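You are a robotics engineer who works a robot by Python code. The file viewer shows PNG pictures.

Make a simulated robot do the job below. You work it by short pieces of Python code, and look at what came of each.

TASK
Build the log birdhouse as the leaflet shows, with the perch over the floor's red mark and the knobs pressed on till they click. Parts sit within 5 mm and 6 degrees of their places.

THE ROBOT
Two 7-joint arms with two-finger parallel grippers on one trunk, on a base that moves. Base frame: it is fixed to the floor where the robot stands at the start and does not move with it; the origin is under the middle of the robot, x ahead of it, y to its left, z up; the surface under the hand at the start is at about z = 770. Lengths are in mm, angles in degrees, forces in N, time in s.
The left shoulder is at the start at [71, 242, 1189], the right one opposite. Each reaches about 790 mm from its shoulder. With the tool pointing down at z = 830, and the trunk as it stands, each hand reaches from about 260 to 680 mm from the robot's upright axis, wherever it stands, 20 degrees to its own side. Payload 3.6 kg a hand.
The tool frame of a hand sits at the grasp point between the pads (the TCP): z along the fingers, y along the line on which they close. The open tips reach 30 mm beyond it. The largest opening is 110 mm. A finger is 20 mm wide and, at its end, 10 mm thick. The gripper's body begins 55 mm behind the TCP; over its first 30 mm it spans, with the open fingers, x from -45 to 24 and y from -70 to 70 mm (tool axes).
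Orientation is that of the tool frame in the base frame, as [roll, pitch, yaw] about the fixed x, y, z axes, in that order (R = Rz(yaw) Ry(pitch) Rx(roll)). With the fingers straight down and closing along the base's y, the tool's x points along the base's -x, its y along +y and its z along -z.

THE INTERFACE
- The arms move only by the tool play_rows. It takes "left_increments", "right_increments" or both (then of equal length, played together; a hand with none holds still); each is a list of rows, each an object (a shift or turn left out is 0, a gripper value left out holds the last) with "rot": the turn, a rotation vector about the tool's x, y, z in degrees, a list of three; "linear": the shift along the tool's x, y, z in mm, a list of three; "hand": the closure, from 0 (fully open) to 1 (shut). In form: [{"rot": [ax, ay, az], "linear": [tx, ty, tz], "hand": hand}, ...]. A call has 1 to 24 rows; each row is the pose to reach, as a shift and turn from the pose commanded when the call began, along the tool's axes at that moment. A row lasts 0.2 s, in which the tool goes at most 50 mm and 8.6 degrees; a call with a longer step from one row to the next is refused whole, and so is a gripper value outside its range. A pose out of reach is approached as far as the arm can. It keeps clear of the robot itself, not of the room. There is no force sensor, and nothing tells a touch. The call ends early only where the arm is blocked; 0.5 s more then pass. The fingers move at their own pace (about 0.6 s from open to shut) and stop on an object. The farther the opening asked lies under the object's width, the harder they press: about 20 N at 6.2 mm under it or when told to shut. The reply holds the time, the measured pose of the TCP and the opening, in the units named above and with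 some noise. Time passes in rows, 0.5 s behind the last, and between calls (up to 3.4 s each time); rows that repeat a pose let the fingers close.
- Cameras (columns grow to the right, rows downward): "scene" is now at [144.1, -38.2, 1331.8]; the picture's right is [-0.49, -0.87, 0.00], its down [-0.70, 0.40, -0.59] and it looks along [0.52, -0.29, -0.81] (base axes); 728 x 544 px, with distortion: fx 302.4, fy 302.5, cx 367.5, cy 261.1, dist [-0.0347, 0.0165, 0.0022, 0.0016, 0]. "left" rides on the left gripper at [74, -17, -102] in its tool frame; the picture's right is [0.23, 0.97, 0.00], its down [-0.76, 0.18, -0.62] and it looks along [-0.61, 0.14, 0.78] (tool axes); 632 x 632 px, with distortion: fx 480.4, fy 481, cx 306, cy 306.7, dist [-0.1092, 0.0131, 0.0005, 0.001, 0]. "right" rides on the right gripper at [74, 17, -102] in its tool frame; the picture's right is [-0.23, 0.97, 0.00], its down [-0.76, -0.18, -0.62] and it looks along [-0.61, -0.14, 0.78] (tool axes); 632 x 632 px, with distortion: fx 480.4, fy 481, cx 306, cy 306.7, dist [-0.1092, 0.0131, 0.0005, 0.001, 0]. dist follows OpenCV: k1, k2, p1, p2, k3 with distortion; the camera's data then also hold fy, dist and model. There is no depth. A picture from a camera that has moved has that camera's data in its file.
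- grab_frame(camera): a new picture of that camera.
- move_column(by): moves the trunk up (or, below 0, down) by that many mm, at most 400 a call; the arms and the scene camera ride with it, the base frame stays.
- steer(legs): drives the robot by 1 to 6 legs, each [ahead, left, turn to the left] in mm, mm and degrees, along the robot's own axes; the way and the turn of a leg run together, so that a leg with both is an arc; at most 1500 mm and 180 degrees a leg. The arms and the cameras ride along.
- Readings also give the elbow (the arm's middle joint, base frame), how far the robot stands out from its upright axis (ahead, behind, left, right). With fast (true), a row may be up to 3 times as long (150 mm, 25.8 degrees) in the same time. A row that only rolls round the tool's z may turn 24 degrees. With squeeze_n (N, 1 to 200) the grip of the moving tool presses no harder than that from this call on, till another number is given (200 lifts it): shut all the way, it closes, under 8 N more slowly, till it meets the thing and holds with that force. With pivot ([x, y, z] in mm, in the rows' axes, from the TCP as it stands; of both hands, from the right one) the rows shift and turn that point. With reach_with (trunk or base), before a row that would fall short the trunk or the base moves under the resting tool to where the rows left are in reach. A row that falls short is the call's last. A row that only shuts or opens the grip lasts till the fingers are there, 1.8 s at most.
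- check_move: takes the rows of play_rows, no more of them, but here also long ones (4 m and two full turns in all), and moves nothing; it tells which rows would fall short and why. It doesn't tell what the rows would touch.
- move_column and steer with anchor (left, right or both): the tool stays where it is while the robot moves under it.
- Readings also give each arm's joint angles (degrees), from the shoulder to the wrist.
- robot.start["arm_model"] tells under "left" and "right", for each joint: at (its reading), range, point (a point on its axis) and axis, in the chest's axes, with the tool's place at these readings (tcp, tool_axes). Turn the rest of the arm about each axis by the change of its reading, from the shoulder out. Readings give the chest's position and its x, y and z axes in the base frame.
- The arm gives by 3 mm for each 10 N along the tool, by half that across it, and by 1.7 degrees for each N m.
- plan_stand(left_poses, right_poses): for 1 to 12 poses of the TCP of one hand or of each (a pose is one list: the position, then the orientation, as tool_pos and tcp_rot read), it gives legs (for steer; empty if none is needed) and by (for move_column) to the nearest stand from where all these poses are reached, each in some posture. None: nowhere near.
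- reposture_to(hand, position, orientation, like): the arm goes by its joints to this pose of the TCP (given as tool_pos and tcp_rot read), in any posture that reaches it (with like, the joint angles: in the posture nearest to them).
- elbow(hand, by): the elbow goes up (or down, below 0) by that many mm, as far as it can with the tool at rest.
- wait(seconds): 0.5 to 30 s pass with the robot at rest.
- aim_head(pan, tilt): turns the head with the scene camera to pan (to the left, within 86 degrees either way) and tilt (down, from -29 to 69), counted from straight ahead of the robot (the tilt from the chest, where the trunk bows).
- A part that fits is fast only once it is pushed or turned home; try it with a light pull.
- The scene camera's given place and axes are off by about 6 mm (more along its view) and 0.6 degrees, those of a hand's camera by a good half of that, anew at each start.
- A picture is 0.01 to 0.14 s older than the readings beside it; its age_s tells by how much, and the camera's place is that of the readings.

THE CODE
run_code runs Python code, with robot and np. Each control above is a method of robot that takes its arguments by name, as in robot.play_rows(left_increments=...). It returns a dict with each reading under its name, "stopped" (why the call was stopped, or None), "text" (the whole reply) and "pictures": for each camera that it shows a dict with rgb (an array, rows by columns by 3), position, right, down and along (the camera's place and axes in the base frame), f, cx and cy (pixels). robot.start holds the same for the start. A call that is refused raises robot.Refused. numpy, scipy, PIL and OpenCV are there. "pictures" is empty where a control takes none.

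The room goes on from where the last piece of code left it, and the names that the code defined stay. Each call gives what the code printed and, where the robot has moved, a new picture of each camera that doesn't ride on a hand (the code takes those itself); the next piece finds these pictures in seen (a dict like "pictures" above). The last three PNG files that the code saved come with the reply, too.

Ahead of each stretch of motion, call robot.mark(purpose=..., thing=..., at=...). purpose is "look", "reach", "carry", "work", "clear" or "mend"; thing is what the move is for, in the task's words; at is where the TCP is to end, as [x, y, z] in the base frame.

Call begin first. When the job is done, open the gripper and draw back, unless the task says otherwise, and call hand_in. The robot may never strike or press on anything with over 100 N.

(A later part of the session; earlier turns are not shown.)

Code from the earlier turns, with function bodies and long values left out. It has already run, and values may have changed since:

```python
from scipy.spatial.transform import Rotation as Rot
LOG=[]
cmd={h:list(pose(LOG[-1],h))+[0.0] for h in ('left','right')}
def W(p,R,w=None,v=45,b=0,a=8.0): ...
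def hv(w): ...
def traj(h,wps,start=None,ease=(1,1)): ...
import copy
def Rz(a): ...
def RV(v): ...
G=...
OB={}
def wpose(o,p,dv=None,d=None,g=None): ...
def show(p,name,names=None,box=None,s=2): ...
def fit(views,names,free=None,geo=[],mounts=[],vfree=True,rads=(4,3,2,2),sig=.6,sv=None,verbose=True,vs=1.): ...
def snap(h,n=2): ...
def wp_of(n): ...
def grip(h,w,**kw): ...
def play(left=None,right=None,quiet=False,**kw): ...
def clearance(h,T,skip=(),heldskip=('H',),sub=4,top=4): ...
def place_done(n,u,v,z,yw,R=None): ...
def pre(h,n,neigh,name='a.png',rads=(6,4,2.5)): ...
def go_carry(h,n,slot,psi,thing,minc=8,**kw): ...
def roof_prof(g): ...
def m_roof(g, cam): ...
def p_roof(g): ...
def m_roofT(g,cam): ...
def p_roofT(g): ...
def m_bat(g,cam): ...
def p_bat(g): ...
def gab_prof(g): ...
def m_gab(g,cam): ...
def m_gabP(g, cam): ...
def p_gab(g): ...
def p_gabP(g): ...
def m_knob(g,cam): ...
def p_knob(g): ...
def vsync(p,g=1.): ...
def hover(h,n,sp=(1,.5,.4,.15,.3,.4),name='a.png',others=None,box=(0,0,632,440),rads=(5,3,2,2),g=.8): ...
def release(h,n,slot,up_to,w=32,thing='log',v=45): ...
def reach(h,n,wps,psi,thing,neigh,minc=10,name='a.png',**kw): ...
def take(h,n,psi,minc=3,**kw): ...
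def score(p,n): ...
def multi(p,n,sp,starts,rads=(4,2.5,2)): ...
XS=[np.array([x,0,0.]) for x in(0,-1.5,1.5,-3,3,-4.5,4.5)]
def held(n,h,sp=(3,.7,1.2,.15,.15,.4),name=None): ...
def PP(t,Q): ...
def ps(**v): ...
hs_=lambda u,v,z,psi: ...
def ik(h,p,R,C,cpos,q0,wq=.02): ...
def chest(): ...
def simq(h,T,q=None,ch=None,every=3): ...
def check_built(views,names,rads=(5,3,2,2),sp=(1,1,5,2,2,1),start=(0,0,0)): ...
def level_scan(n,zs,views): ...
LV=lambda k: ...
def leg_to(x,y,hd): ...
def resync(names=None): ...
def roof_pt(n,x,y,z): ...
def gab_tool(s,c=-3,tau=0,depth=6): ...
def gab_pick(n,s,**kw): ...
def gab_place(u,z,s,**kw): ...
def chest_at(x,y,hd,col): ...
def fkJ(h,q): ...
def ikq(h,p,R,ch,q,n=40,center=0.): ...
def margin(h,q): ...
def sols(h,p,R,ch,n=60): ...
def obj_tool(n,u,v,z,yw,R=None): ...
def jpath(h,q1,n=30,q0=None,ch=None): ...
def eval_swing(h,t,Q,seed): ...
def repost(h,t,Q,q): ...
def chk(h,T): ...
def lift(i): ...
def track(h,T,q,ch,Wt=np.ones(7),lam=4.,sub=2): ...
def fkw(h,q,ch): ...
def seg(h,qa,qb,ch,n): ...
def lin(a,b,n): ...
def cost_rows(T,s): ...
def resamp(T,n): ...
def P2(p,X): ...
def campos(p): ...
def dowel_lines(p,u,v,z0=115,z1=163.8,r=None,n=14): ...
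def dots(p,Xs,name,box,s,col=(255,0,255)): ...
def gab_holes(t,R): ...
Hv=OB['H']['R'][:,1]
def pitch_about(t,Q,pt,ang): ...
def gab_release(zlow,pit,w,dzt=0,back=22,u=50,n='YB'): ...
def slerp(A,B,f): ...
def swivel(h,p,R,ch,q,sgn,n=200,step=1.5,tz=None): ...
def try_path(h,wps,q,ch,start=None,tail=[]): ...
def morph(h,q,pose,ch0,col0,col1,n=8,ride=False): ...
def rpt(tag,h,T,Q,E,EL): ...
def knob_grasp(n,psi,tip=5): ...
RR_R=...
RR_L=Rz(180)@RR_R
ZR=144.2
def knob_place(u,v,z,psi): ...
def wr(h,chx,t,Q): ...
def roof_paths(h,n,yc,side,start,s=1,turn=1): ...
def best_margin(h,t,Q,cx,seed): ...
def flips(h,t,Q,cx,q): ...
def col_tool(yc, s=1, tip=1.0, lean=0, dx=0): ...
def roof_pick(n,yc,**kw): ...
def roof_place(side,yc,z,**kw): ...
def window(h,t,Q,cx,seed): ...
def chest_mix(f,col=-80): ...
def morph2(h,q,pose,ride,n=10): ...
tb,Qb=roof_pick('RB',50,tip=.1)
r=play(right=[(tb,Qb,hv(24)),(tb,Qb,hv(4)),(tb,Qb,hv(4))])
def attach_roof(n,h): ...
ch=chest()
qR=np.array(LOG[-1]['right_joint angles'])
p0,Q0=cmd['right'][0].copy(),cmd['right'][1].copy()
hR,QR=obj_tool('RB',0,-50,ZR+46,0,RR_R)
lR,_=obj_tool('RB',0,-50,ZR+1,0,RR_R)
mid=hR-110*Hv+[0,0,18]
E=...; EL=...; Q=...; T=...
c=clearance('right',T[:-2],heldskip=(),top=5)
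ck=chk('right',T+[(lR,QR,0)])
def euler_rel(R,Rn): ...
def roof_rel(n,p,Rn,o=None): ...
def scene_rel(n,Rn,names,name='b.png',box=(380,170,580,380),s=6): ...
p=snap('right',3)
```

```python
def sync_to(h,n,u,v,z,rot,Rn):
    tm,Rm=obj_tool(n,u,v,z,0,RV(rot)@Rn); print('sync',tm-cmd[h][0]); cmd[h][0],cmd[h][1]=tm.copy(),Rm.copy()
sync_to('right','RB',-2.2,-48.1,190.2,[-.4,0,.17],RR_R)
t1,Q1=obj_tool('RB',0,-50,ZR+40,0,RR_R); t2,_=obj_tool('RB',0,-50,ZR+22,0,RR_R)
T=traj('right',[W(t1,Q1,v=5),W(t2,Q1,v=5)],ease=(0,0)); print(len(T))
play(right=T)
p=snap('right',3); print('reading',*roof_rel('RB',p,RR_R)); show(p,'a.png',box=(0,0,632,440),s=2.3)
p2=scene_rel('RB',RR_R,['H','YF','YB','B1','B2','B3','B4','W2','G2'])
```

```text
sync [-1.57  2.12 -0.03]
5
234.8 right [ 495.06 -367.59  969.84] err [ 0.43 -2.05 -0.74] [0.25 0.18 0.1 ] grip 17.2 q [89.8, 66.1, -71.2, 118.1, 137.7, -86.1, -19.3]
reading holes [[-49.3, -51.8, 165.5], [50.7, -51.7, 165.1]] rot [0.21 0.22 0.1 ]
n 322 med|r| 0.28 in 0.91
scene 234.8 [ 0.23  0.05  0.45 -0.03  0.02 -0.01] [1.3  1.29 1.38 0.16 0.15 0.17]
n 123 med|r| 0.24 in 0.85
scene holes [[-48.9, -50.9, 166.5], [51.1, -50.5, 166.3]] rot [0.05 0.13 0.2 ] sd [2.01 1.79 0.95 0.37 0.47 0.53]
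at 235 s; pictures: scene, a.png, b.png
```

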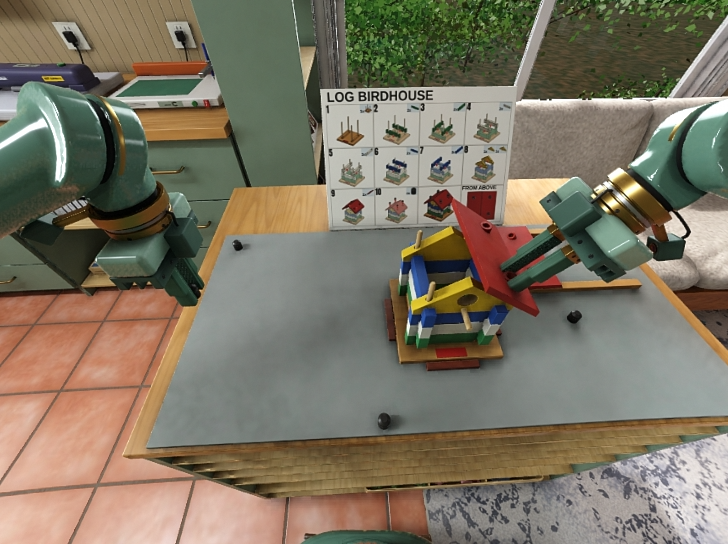

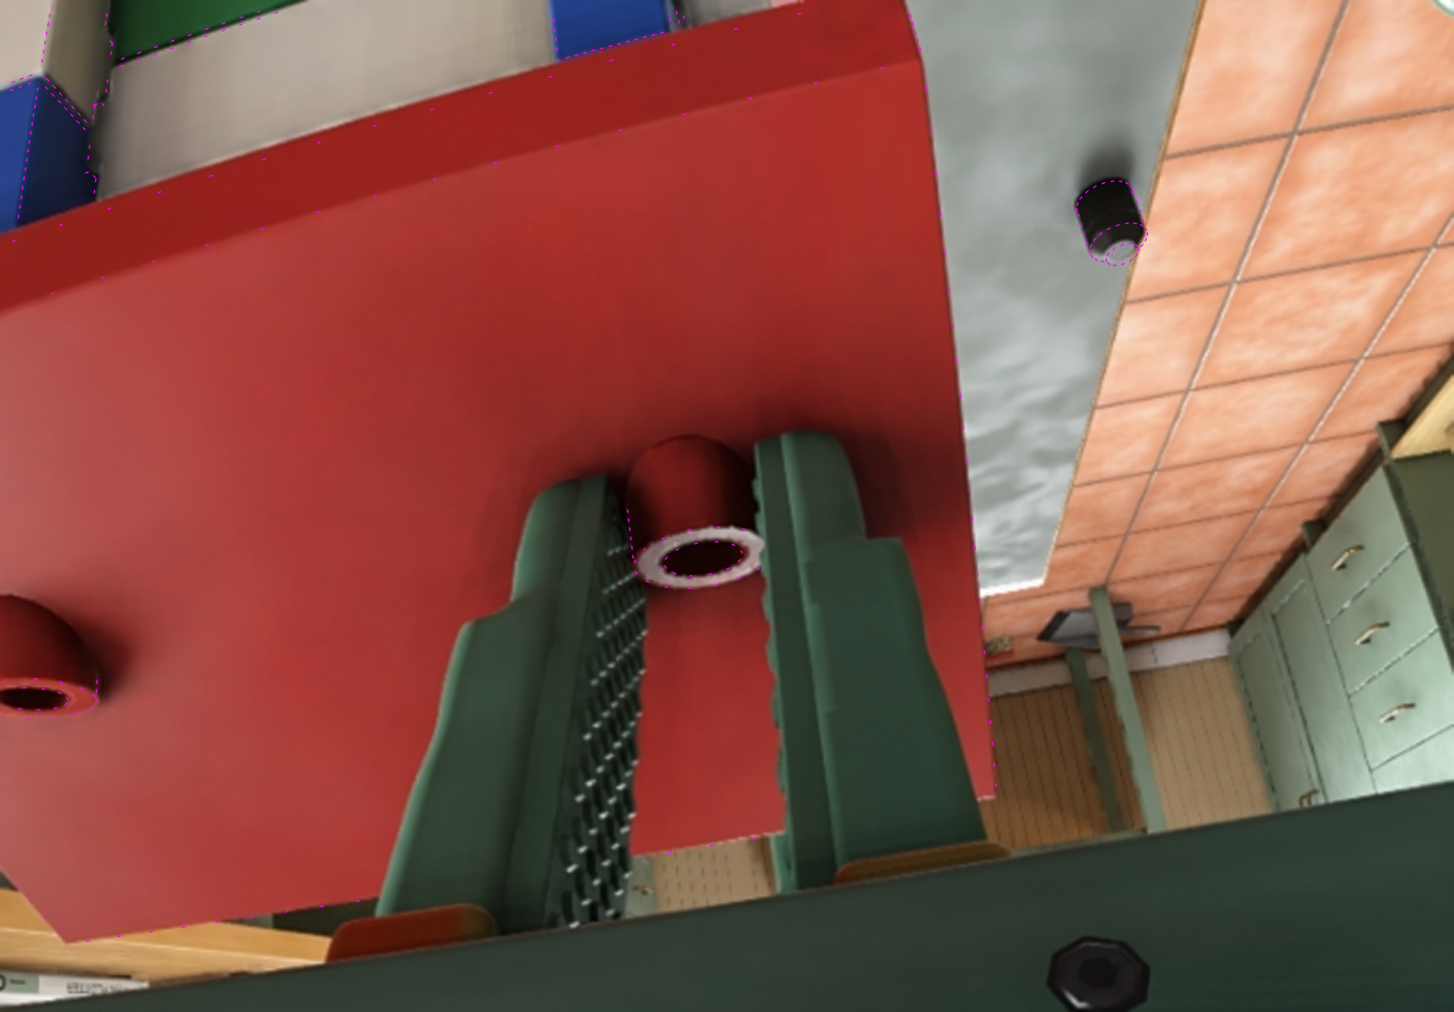

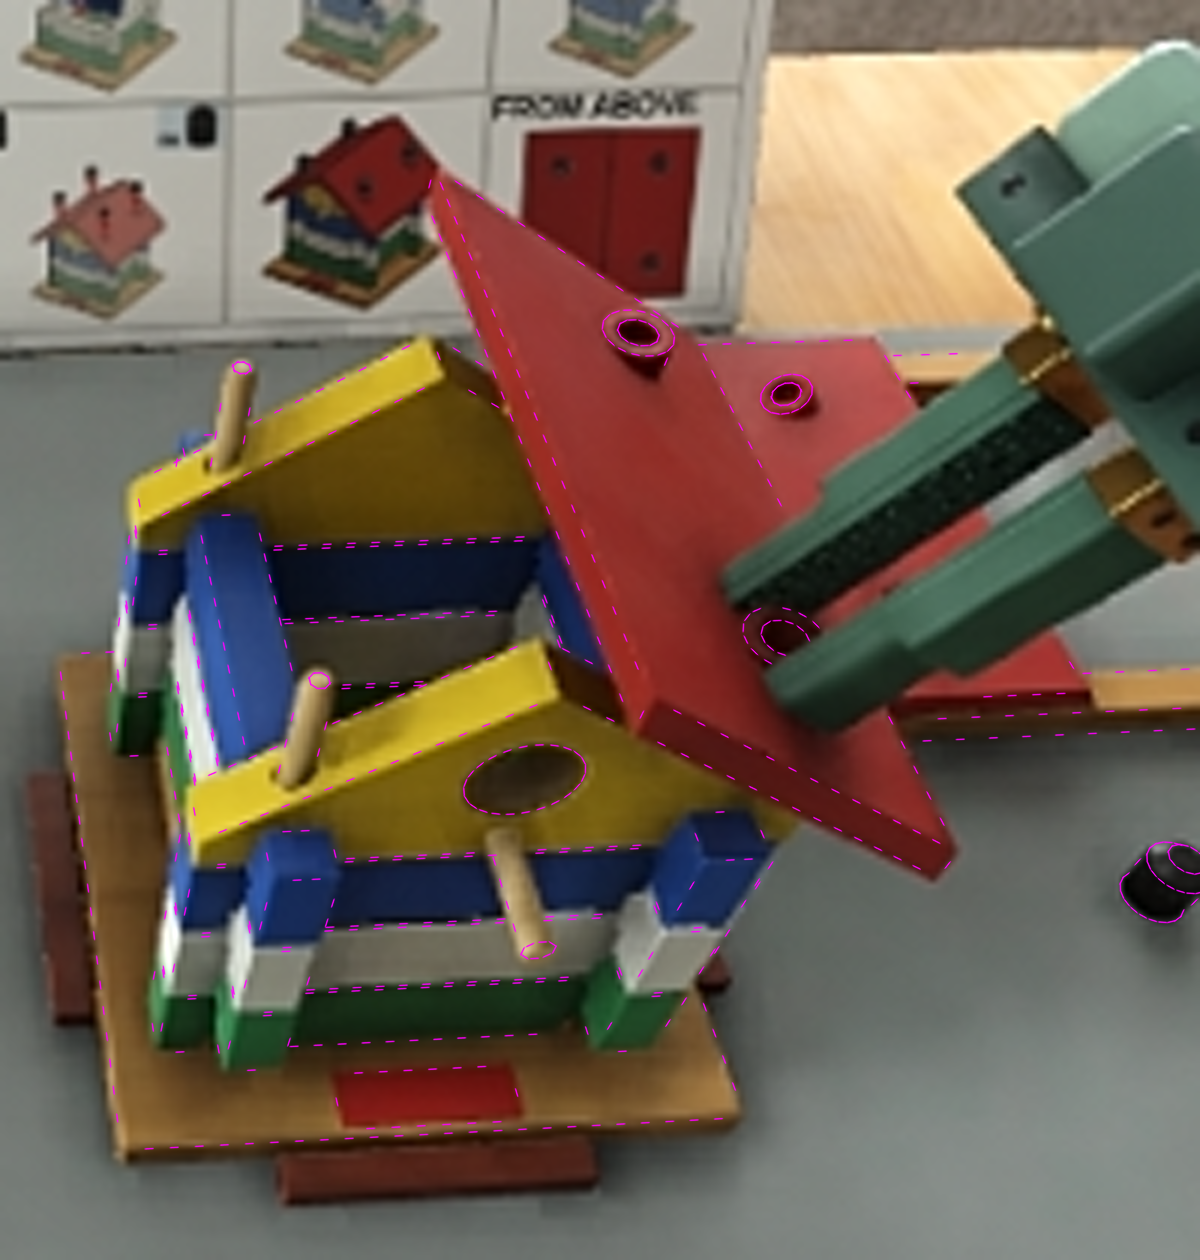

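```python
fit([p],['B1','B2','B3','W3','W1','W2','G4','K2'],free=[],rads=(6,4,2.5,2),verbose=2,vs=2); print('hand',*roof_rel('RB',p,RR_R))
sync_to('right','RB',.6,-51.,166,[.15,.15,.1],RR_R)
t2,Q1=obj_tool('RB',0,-50,ZR+2.5,0,RR_R)
T=traj('right',[W(t2,Q1,v=7)],ease=(0,1)); print(len(T))
play(right=T)
p=snap('right',3); print('reading',*roof_rel('RB',p,RR_R)); show(p,'a.png',box=(0,0,632,440),s=2.3)
p2=scene_rel('RB',RR_R,['H','YF','YB','B1','B2','B3','B4','W2','G2'])
```

```text
n 109 med|r| 0.3 in 0.77
right 234.8 [-0.52 -0.67  1.31  0.03 -0.02 -0.07] [0.4  0.36 0.5  0.1  0.11 0.07]
hand holes [[-49.5, -52.6, 166.9], [50.5, -52.5, 166.6]] rot [0.24 0.2  0.03]
sync [ 0.48 -1.26 -0.11]
4
235.8 right [ 495.3  -364.59  949.78] err [ 0.67  0.95 -1.3 ] [0.23 0.07 0.11] grip 17.2 q [86.9, 66.1, -71.6, 118.5, 134.5, -83.6, -21.0]
reading holes [[-49.6, -48.8, 145.5], [50.4, -48.7, 145.3]] rot [0.21 0.11 0.11]
n 323 med|r| 0.28 in 0.87
scene 235.8 [ 0.27  0.04  0.29 -0.02  0.02 -0.01] [1.3  1.29 1.36 0.16 0.15 0.17]
n 106 med|r| 0.27 in 0.76
scene holes [[-49.7, -49.4, 147.1], [50.3, -49.1, 147.0]] rot [-0.02  0.08  0.2 ] sd [2.08 1.83 1.09 0.41 0.48 0.54]
at 236 s; pictures: scene, a.png, b.png
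```

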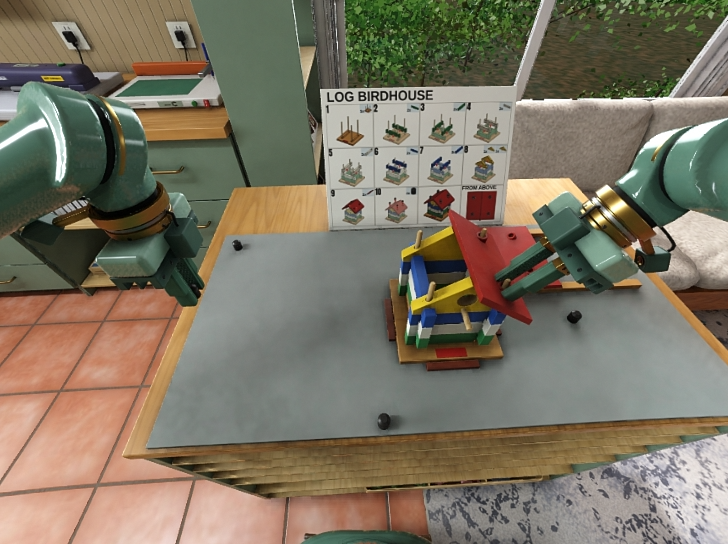

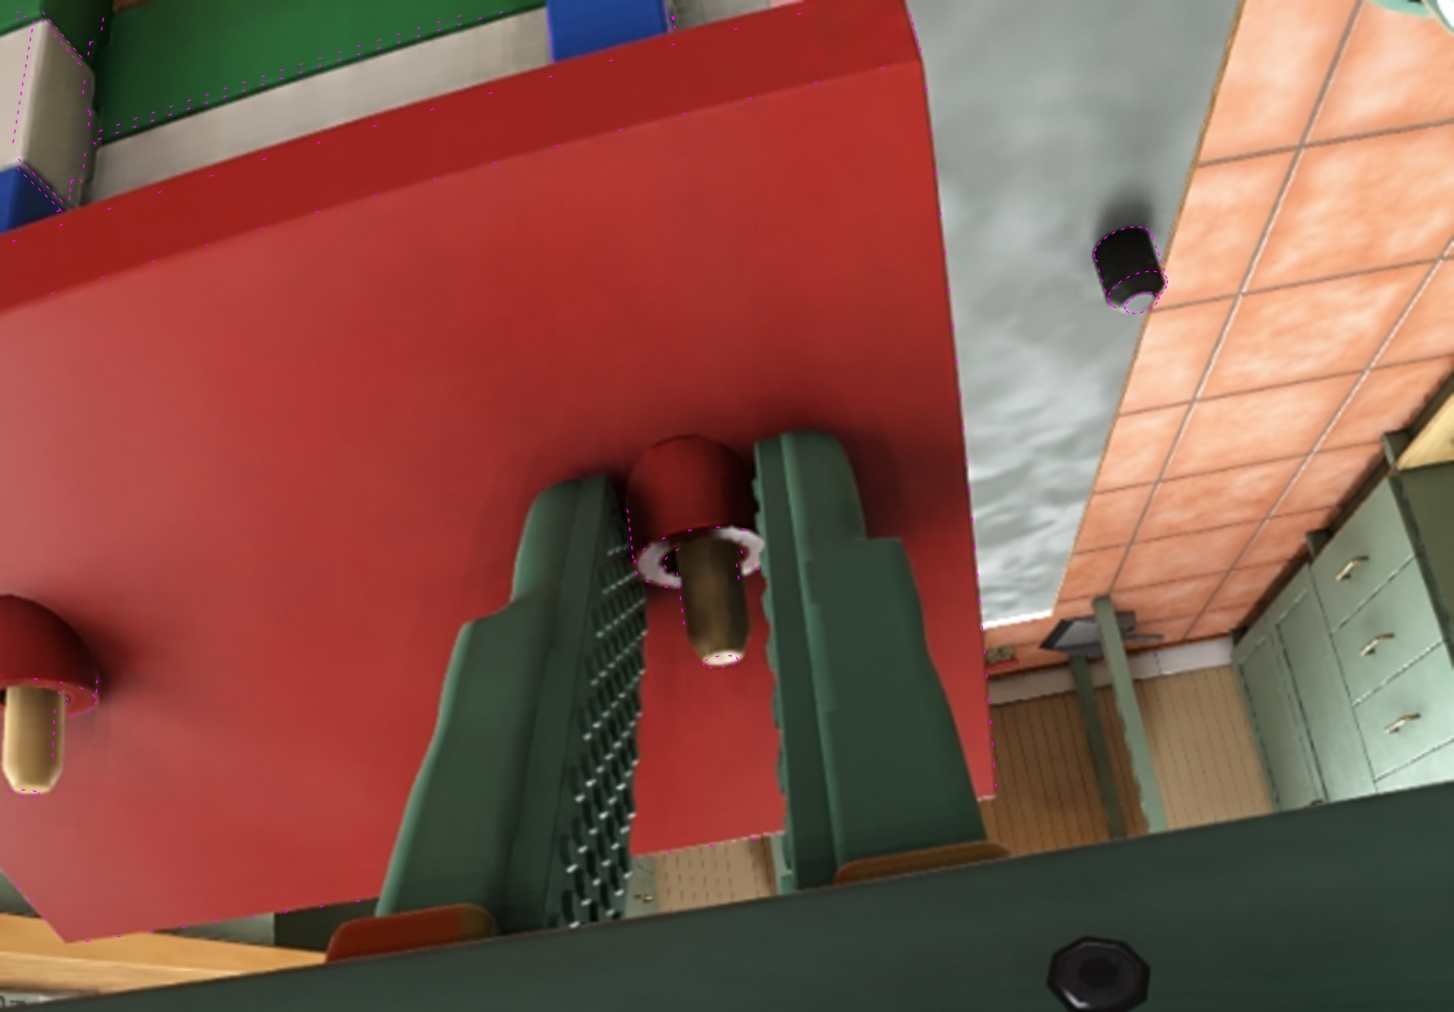

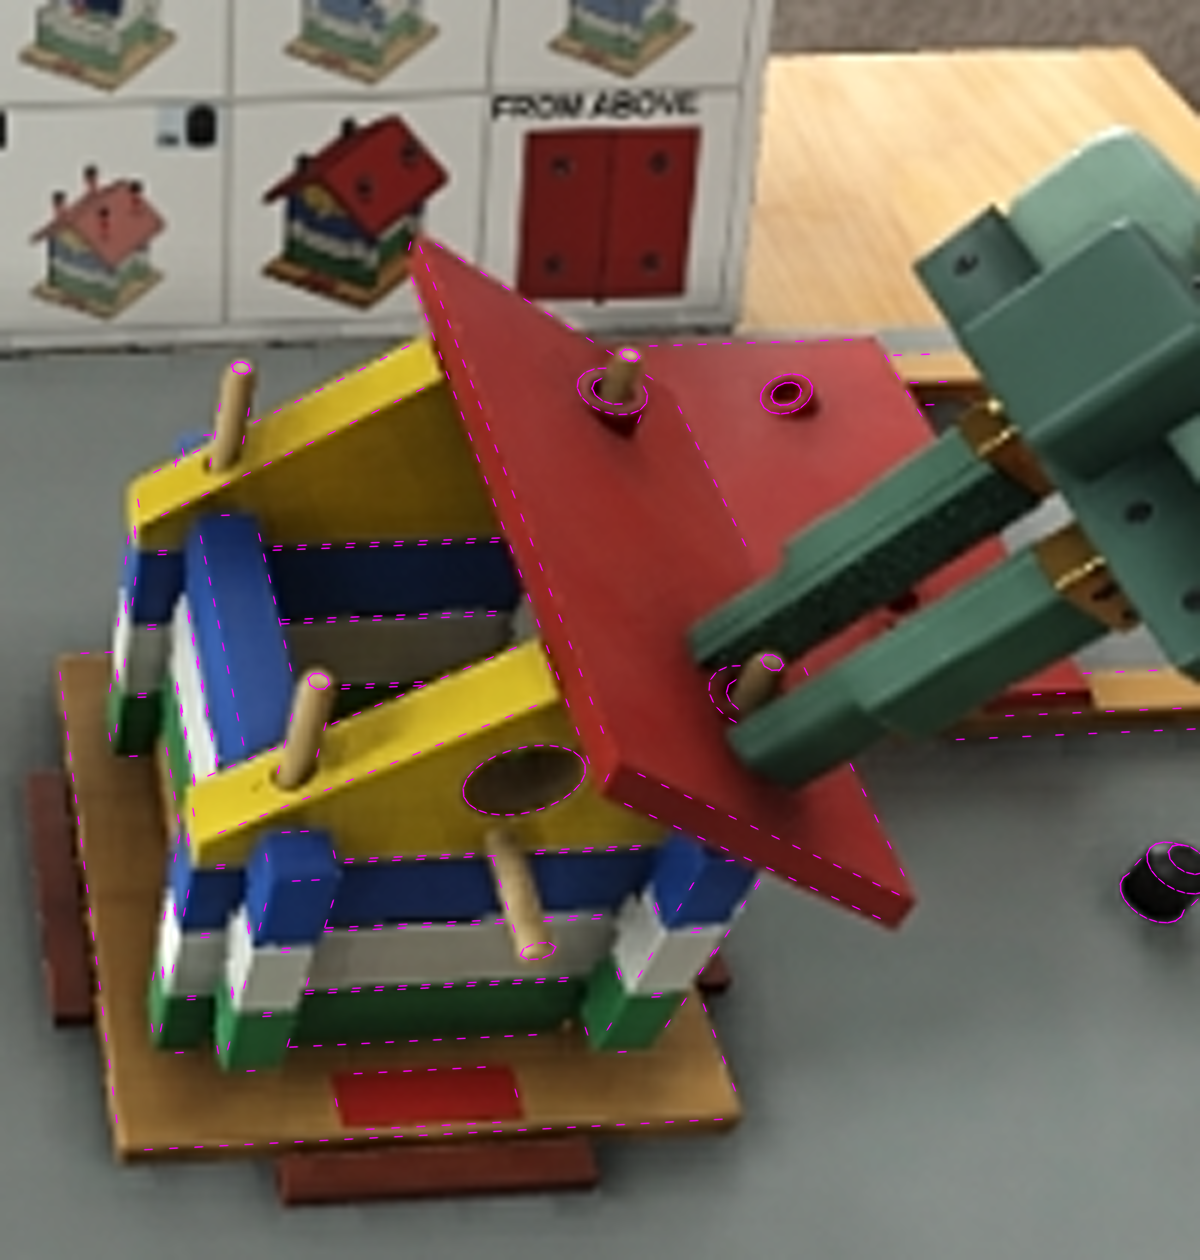

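```python
RBh=copy.deepcopy(OB['RB']); RA0=copy.deepcopy(OB['RA'])
place_done('RB',0,-50.3,ZR,0,RR_R)
ch=chest(); qR=np.array(LOG[-1]['right_joint angles']); p0,Q0=cmd['right'][0].copy(),cmd['right'][1].copy()
def carry2(ta,Qa,hL,QL,var=0):
    if var==0: return [W(ta+[0,0,45],Qa,v=25,b=30),W(ta*[1,1,0]+[-25,-25,975],Rz(50)@Qa,v=36,a=8,b=50),W([570,-440,1025],Rz(125)@Qa,v=36,b=50),W([600,-325,1028],slerp(Rz(170)@Qa,QL,.45),v=30,b=40),W(hL+[0,0,10],QL,v=24,a=6,b=9),W(hL,QL,v=10)]
    if var==1: return [W(ta+[0,0,45],Qa,v=25,b=30),W(ta*[1,1,0]+[-40,-40,960],Rz(60)@Qa,v=36,a=8,b=50),W([540,-450,1020],Rz(150)@Qa,v=36,b=50),W([580,-325,1025],slerp(Rz(178)@Qa,QL,.5),v=30,b=40),W(hL+[0,0,10],QL,v=24,a=6,b=9),W(hL,QL,v=10)]
for lean in (0,8):
    ta,Qa=roof_pick('RA',50,lean=lean); hL,QL_=roof_place(1,50,ZR+44,lean=lean); lL,_=roof_place(1,50,ZR+2,lean=lean)
    T0_,Q,E,EL=try_path('right',[W(p0-Q0[:,2]*40,Q0,w=32,v=20,b=20),W(ta+[0,0,100],Qa,b=40),W(ta,Qa)],qR,ch); qa=Q[-1]; print('lean',lean,qa.round(),EL[-1].round())
    S=max([swivel('right',ta,Qa,ch,qa,sg,n=80,step=2) for sg in(1,-1)],key=lambda s:s[min(10,len(s)-1)][1][2])
    for up_ in (0,40,80):
        s=next(s for s in S if s[1][2]>=S[0][1][2]+up_)
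        for var in (0,1):
            T,Q,E,EL=try_path('right',carry2(ta,Qa,hL,QL_,var),s[0],ch,start=(ta,Qa,hv(4)),tail=[(lL,QL_,0)]); rpt(f'  up{up_} v{var} hover {Q[-2].round()}',"right",T,Q,E,EL)
            if up_==0: print('     ',chk('right',[T0_[2],T0_[-4],T0_[-1]]+resamp(T,19)+[(lL,QL_,0),(lL-QL_[:,2]*12+[0,0,25],QL_,0)])[:200])
```

```text
lean 0 [  86.   47.  -80.   81.  111. -103.  -28.] [ 319. -581. 1047.]
  up0 v0 hover [ 114.    1.  -98.   73.  161. -162. -133.] 29 end [ 107.    1.  -96.   73.  154. -162. -132.] E 0.5 mg 2 J4max 94.0 el [ 460. -375. 1127.] minel 1056.0
      every row is in reach
  up0 v1 hover [ 114.    1.  -98.   73.  161. -162. -133.] 30 end [ 107.    1.  -96.   73.  154. -162. -132.] E 0.5 mg 2 J4max 102.0 el [ 460. -375. 1127.] minel 1056.0
      every row is in reach
  up40 v0 hover [ 116.    0. -102.   73.  157. -154. -140.] 29 end [ 109.    1. -100.   73.  150. -153. -140.] E 0.4 mg 6 J4max 94.0 el [ 459. -373. 1140.] minel 1097.0
  up40 v1 hover [ 117.    0. -104.   73.  156. -151. -144.] 30 end [ 111.    0. -102.   73.  149. -149. -143.] E 0.4 mg 8 J4max 102.0 el [ 458. -371. 1147.] minel 1097.0
  up80 v0 hover [ 121.   -1. -109.   73.  154. -141. -151.] 29 end [ 115.   -1. -109.   73.  147. -139. -151.] E 0.5 mg 10 J4max 94.0 el [ 456. -365. 1167.] minel 1138.0
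  up80 v1 hover [ 122.   -2. -112.   73.  153. -138. -154.] 30 end [ 117.   -1. -111.   73.  147. -135. -154.] E 0.4 mg 10 J4max 102.0 el [ 455. -362. 1175.] minel 1138.0
lean 8 [  88.   45.  -83.   83.  108. -108.  -21.] [ 331. -573. 1051.]
  up0 v0 hover [ 111.    6.  -91.   76.  156. -159. -136.] 29 end [ 104.    6.  -89.   77.  149. -159. -135.] E 0.5 mg 5 J4max 100.0 el [ 455. -400. 1115.] minel 1060.0
      every row is in reach
  up0 v1 hover [ 112.    6.  -93.   76.  154. -155. -139.] 30 end [ 105.    6.  -91.   77.  147. -154. -139.] E 0.5 mg 9 J4max 105.0 el [ 455. -400. 1122.] minel 1060.0
      every row is in reach
  up40 v0 hover [ 115.    5.  -98.   76.  151. -145. -147.] 29 end [ 109.    6.  -96.   77.  144. -144. -147.] E 0.5 mg 12 J4max 100.0 el [ 454. -399. 1141.] minel 1100.0
  up40 v1 hover [ 117.    5. -100.   76.  150. -142. -150.] 30 end [ 111.    5.  -99.   77.  143. -140. -150.] E 0.5 mg 13 J4max 105.0 el [ 453. -398. 1150.] minel 1100.0
  up80 v0 hover [ 121.    4. -106.   76.  149. -133. -157.] 29 end [ 116.    4. -106.   77.  142. -130. -157.] E 0.5 mg 13 J4max 100.0 el [ 450. -392. 1172.] minel 1140.0
  up80 v1 hover [ 123.    4. -109.   76.  149. -130. -159.] 30 end [ 118.    4. -109.   77.  143. -126. -159.] E 0.5 mg 9 J4max 105.0 el [ 449. -388. 1181.] minel 1140.0
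at 236 s; pictures: scene
```

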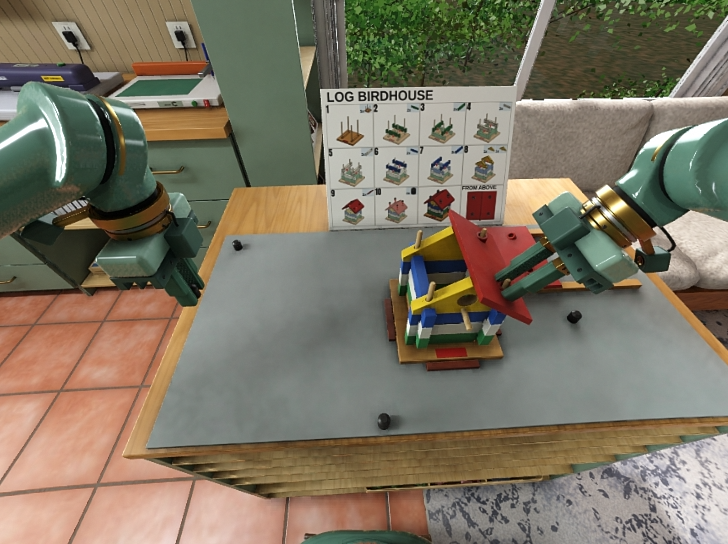

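```python
LEAN=4
ta,Qa=roof_pick('RA',50,lean=LEAN,tip=.2)
T=grip('right',32)+traj('right',[W(p0-Q0[:,2]*35,Q0,v=20,b=18),W(ta+[-10,-5,110],slerp(Q0,Qa,.8),v=40,b=50),W(ta+[0,0,18],Qa,v=32)],start=(p0,Q0,hv(32)))
OBk=OB['RB']; print(len(T),clearance('right',T,top=5),chk('right',T))
robot.mark(purpose='clear',thing='roof panel',at=(p0-Q0[:,2]*35).round().tolist())
play(right=T[:4])
p=snap('right',2); fit([p],['H','B2','B3','W3','W1','W2','G4','K2'],free=[],rads=(6,4,2.5,2),verbose=2,vs=2); check_built([p],['RB'],sp=(1.5,1.5,3,1.5,1,1)); show(p,'b.png',box=(0,0,632,440),s=2.3)
robot.mark(purpose='reach',thing='roof panel',at=ta.round().tolist())
play(right=T[4:])
p=pre('right','RA',['T1'],name='a.png')
```

```text
11 [('RB', (-3.3, 'f1', 0)), ('H', (1.4, 'f1', 0)), ('RA', (9.8, 'f2', 10)), ('YF', (11.2, 'f1', 0)), ('B3', (16.4, 'f1', 0))] every row is in reach
237.3 right [ 509.17 -406.88  973.01] err [0.58 1.87 0.56] [-0.07 -0.02  0.11] grip 32.5 q [92.5, 65.5, -71.7, 111.7, 139.7, -95.6, -19.1]
n 312 med|r| 0.37 in 0.75
right 237.3 [ 0.57 -2.69  0.51  0.01  0.   -0.1 ] [0.37 0.3  0.34 0.08 0.08 0.06]
RB [  0.2  -52.48 144.89] [ -0.26 -35.06  89.78] sd [0.16 0.22 0.18 0.22 0.27 0.24]
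239.2 right [ 597.64 -510.29  848.17] err [-1.92  0.83  1.01] [-0.19  0.02 -0.1 ] grip 32.5 q [88.9, 46.9, -81.4, 83.2, 112.4, -109.1, -22.1]
n 119 med|r| 0.36 in 0.71
right 239.2 [ 0.01 -0.01 -1.08  0.01  0.03 -0.  ] [0.93 0.93 0.27 0.11 0.1  0.12]
RA [ 647.52 -523.4     0.  ] 79.78 moved [-0.46  0.89  0.  ]
at 239 s; pictures: scene, b.png, a.png
```

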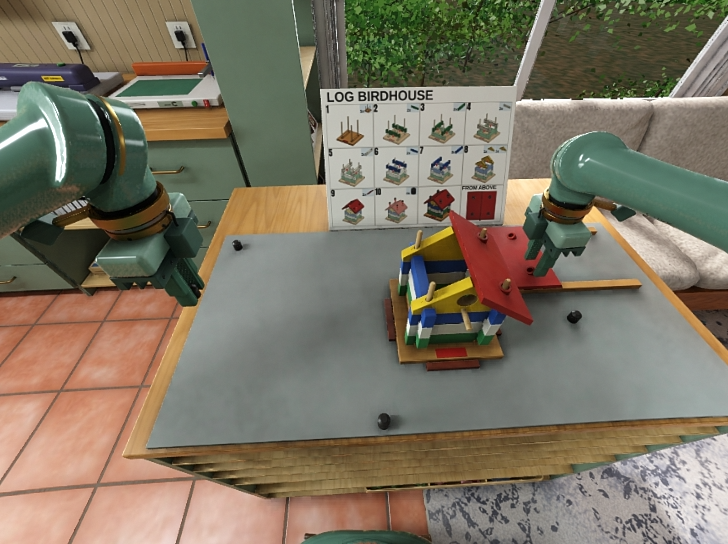

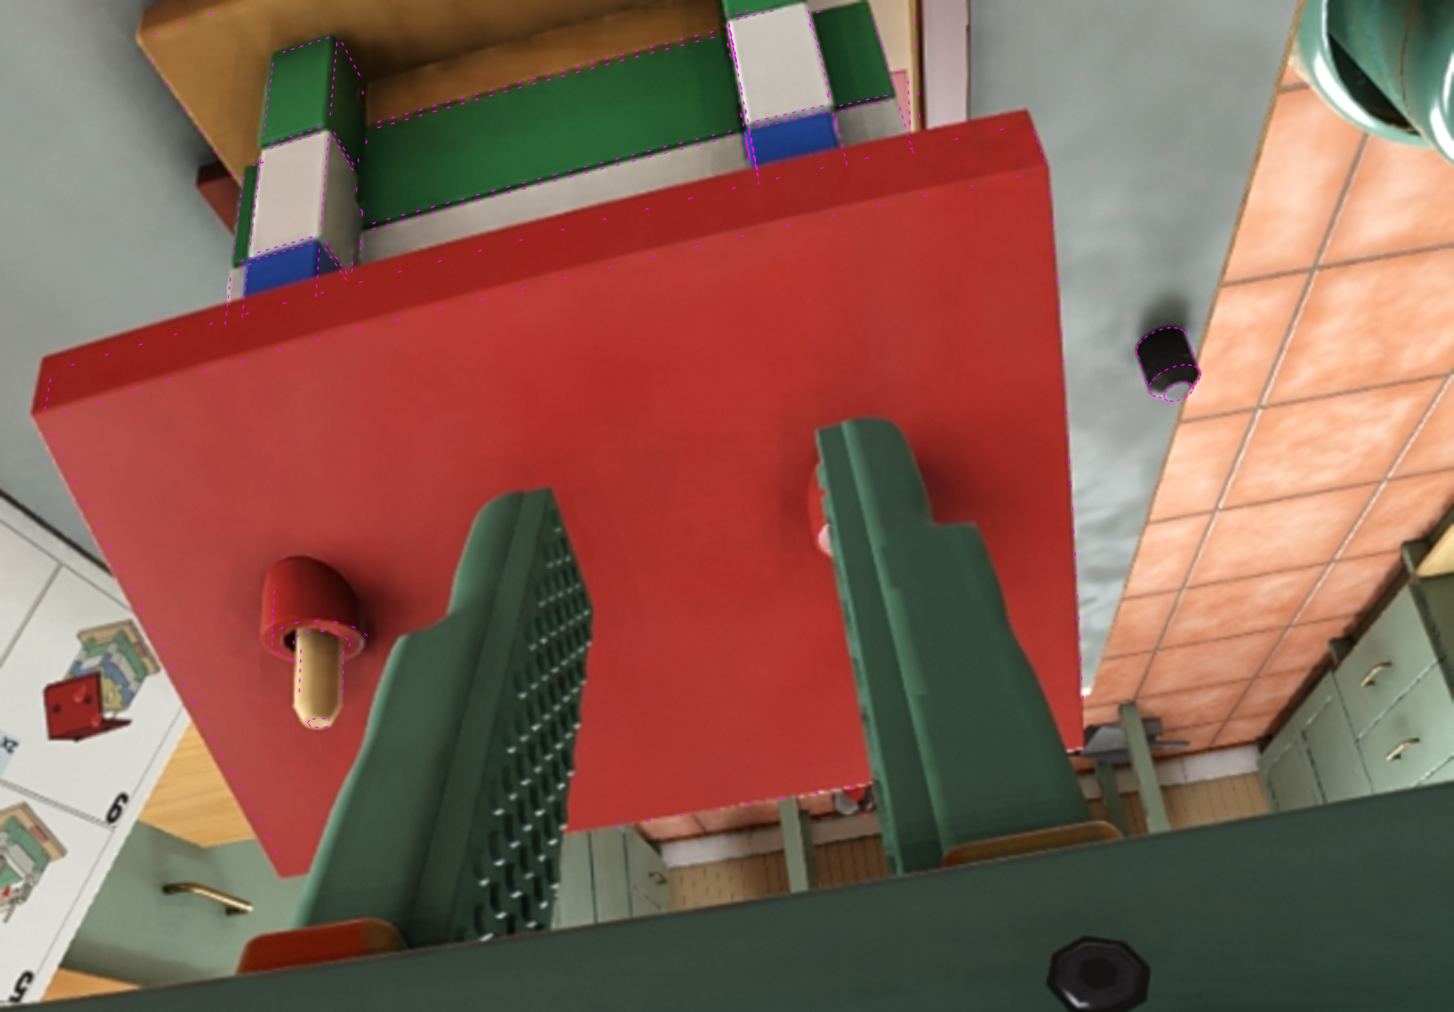

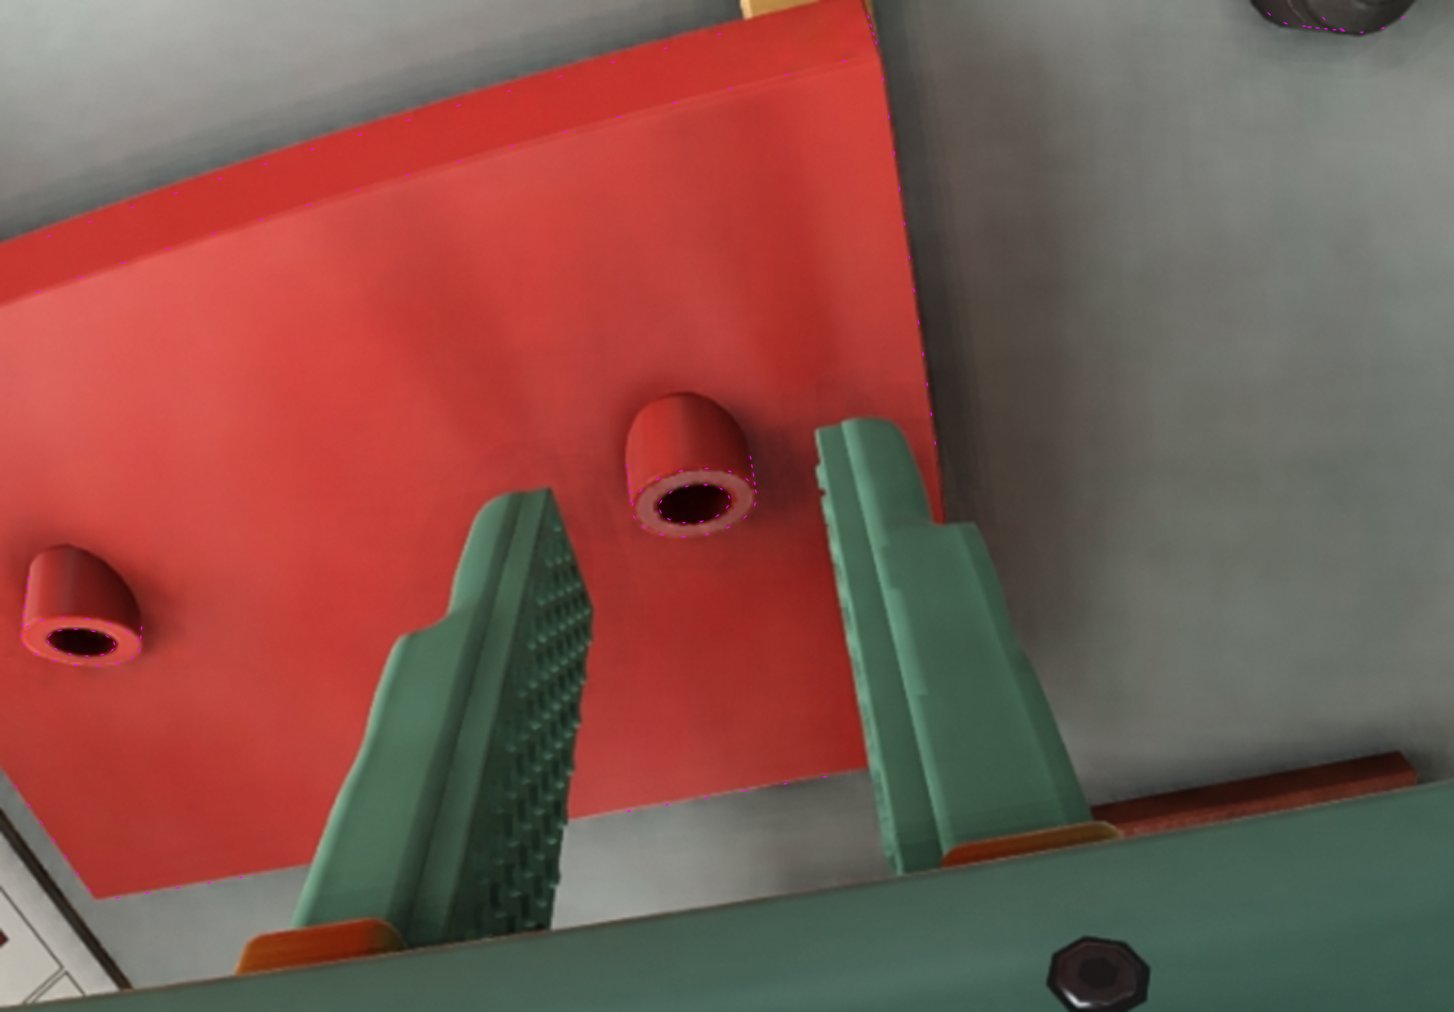

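```python
ta,Qa=roof_pick('RA',50,lean=LEAN,tip=-.2)
T=traj('right',[W(ta,Qa,v=9)],ease=(0,1)); print(len(T),ta-cmd['right'][0])
play(right=T)
p=pre('right','RA',['T1'],name=None); d=roof_pick('RA',50,lean=LEAN,tip=0)[0]-cmd['right'][0]; print('to go',d)
ta,Qa=roof_pick('RA',50,lean=LEAN,tip=-.4)
if np.linalg.norm(d)<2.5:
    r=play(right=[(ta,Qa,hv(24)),(ta,Qa,hv(4)),(ta,Qa,hv(4))])
    RA0=copy.deepcopy(OB['RA']); attach_roof('RA','right')
    p=snap('right'); multi(p,'RA',(1.5,1,1,.5,.5,1),XS[:3]); show(p,'a.png',box=(0,0,632,440),s=2.3)
```

```text
3 [  1.46  -0.11 -18.32]
240.0 right [ 600.67 -510.23  829.92] err [1.61 0.17 1.16] [-0.07  0.18 -0.22] grip 32.4 q [86.8, 45.8, -81.1, 81.3, 109.9, -106.7, -24.1]
n 90 med|r| 0.35 in 0.73
right 240.0 [-0.    0.    0.05 -0.01 -0.04  0.  ] [0.93 0.93 0.27 0.12 0.1  0.12]
RA [ 647.81 -523.66    0.  ] 79.67 moved [ 0.29 -0.26  0.  ]
to go [-1.37 -0.33 -1.02]
240.9 right [ 600.46 -511.12  830.03] err [ 1.08 -0.55  1.47] [ 0.08 -0.31  0.36] grip 17.6 q [86.6, 46.3, -80.8, 81.8, 109.6, -106.2, -24.7]
scores [0.63, 0.51, 0.32]
RA in hand [  3.13 -50.16  31.05] [-179.36    3.58  179.88] sd [0.11 0.07 0.19 0.18 0.24 0.1 ]
at 241 s; pictures: scene, a.png
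```

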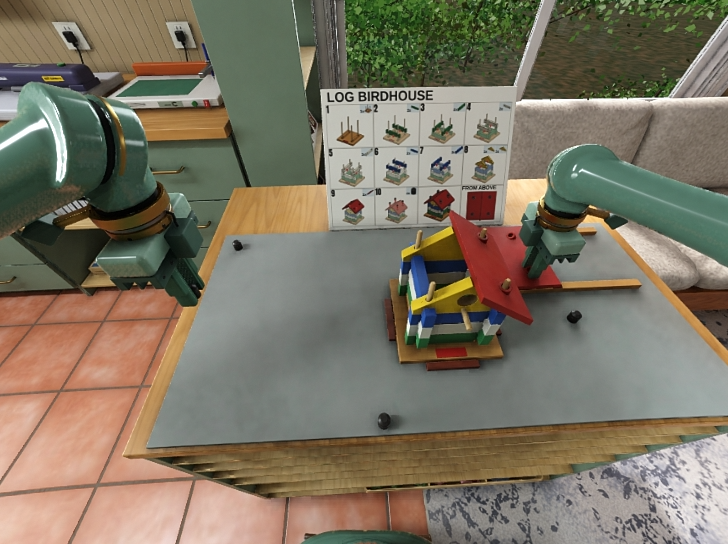

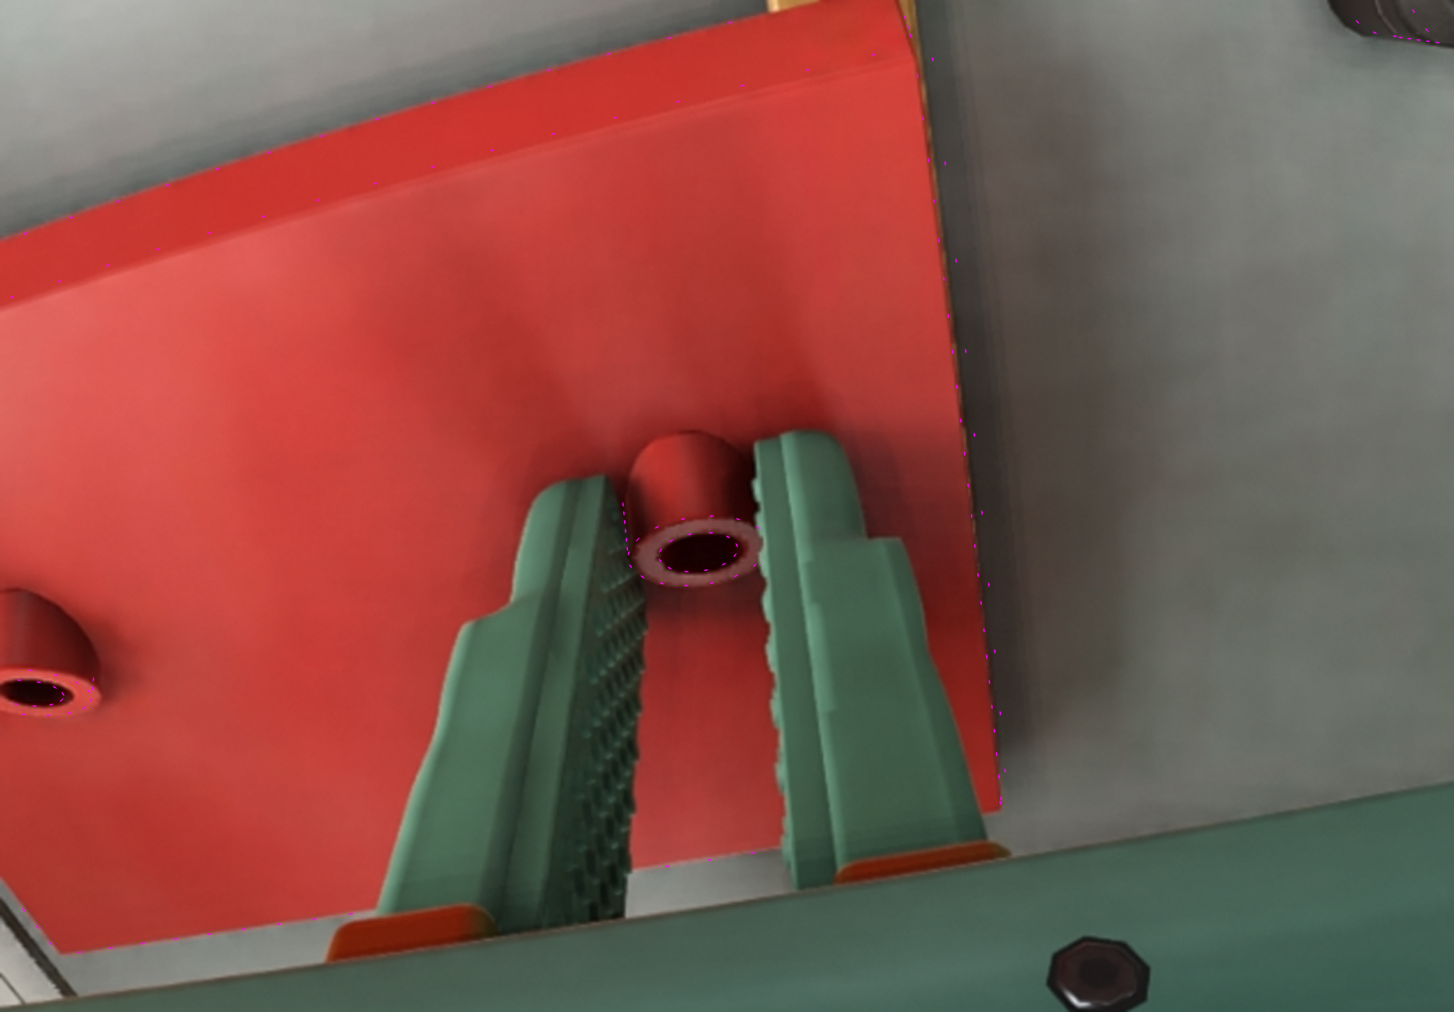

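```python
G['rt']=10.; G['rz']=10.5; ZR=146.0; place_done('RB',0,-50.7,ZR-.4,0,RR_R)
o=OB['RA']; o['t']=np.array([2.4,-50.1,31.]); o['R']=Rot.from_euler('xyz',[180,4,180],degrees=True).as_matrix()
multi(p,'RA',(1,.7,.7,.4,.4,.5),[np.array([x,0,0]) for x in(0,.6,-.6)]); show(p,'a.png',box=(0,0,632,440),s=2.3)
ch=chest(); qR=np.array(LOG[-1]['right_joint angles']); p0,Q0=cmd['right'][0].copy(),cmd['right'][1].copy()
hL,QL_=obj_tool('RA',0,50,ZR+45,0,RR_L); lL,_=obj_tool('RA',0,50,ZR+2,0,RR_L); print(hL,lL)
for var in (0,1):
    T,Q,E,EL=try_path('right',carry2(p0,Q0,hL,QL_,var),qR,ch,tail=[(lL,QL_,0)]); rpt(f'v{var} hover {Q[-2].round()}',"right",T,Q,E,EL)
    cs=cmd['right']; cmd['right']=list(T[1]); print('   ',clearance('right',T[2:-2],heldskip=(),top=5,sub=2)); cmd['right']=cs
    print('   ',chk('right',resamp(T,22)+[(lL,QL_,0),(lL-QL_[:,2]*12+[0,0,25],QL_,0)])[:200])
```

```text
scores [0.75, 0.75, 0.75]
RA in hand [  2.1  -49.98  32.2 ] [-179.69    3.88  179.98] sd [0.08 0.08 0.17 0.16 0.21 0.09]
[ 616.75 -255.21  997.27] [ 616.75 -255.21  954.27]
v0 hover [ 112.    3.  -94.   74.  160. -162. -133.] 29 end [ 105.    3.  -92.   75.  153. -162. -132.] E 0.5 mg 2 J4max 97.0 el [ 457. -387. 1122.] minel 1053.0
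    [('H', (0.1, '*RA0', 8)), ('RB', (8.4, '*RA0', 12)), ('YB', (18.5, '*RA0', 8)), ('YF', (25.3, '*RA0', 14)), ('B3', (33.4, '*RA0', 7))]
    every row is in reach
v1 hover [ 113.    3.  -95.   74.  159. -160. -135.] 30 end [ 106.    3.  -93.   75.  152. -160. -134.] E 0.4 mg 4 J4max 103.0 el [ 457. -387. 1124.] minel 1053.0
    [('H', (0.2, '*RA0', 12)), ('RB', (3.9, '*RA0', 6)), ('YB', (13.7, '*RA0', 7)), ('B3', (17.2, '*RA0', 7)), ('YF', (18.5, '*RA0', 16))]
    every row is in reach
at 241 s; pictures: scene, a.png
```

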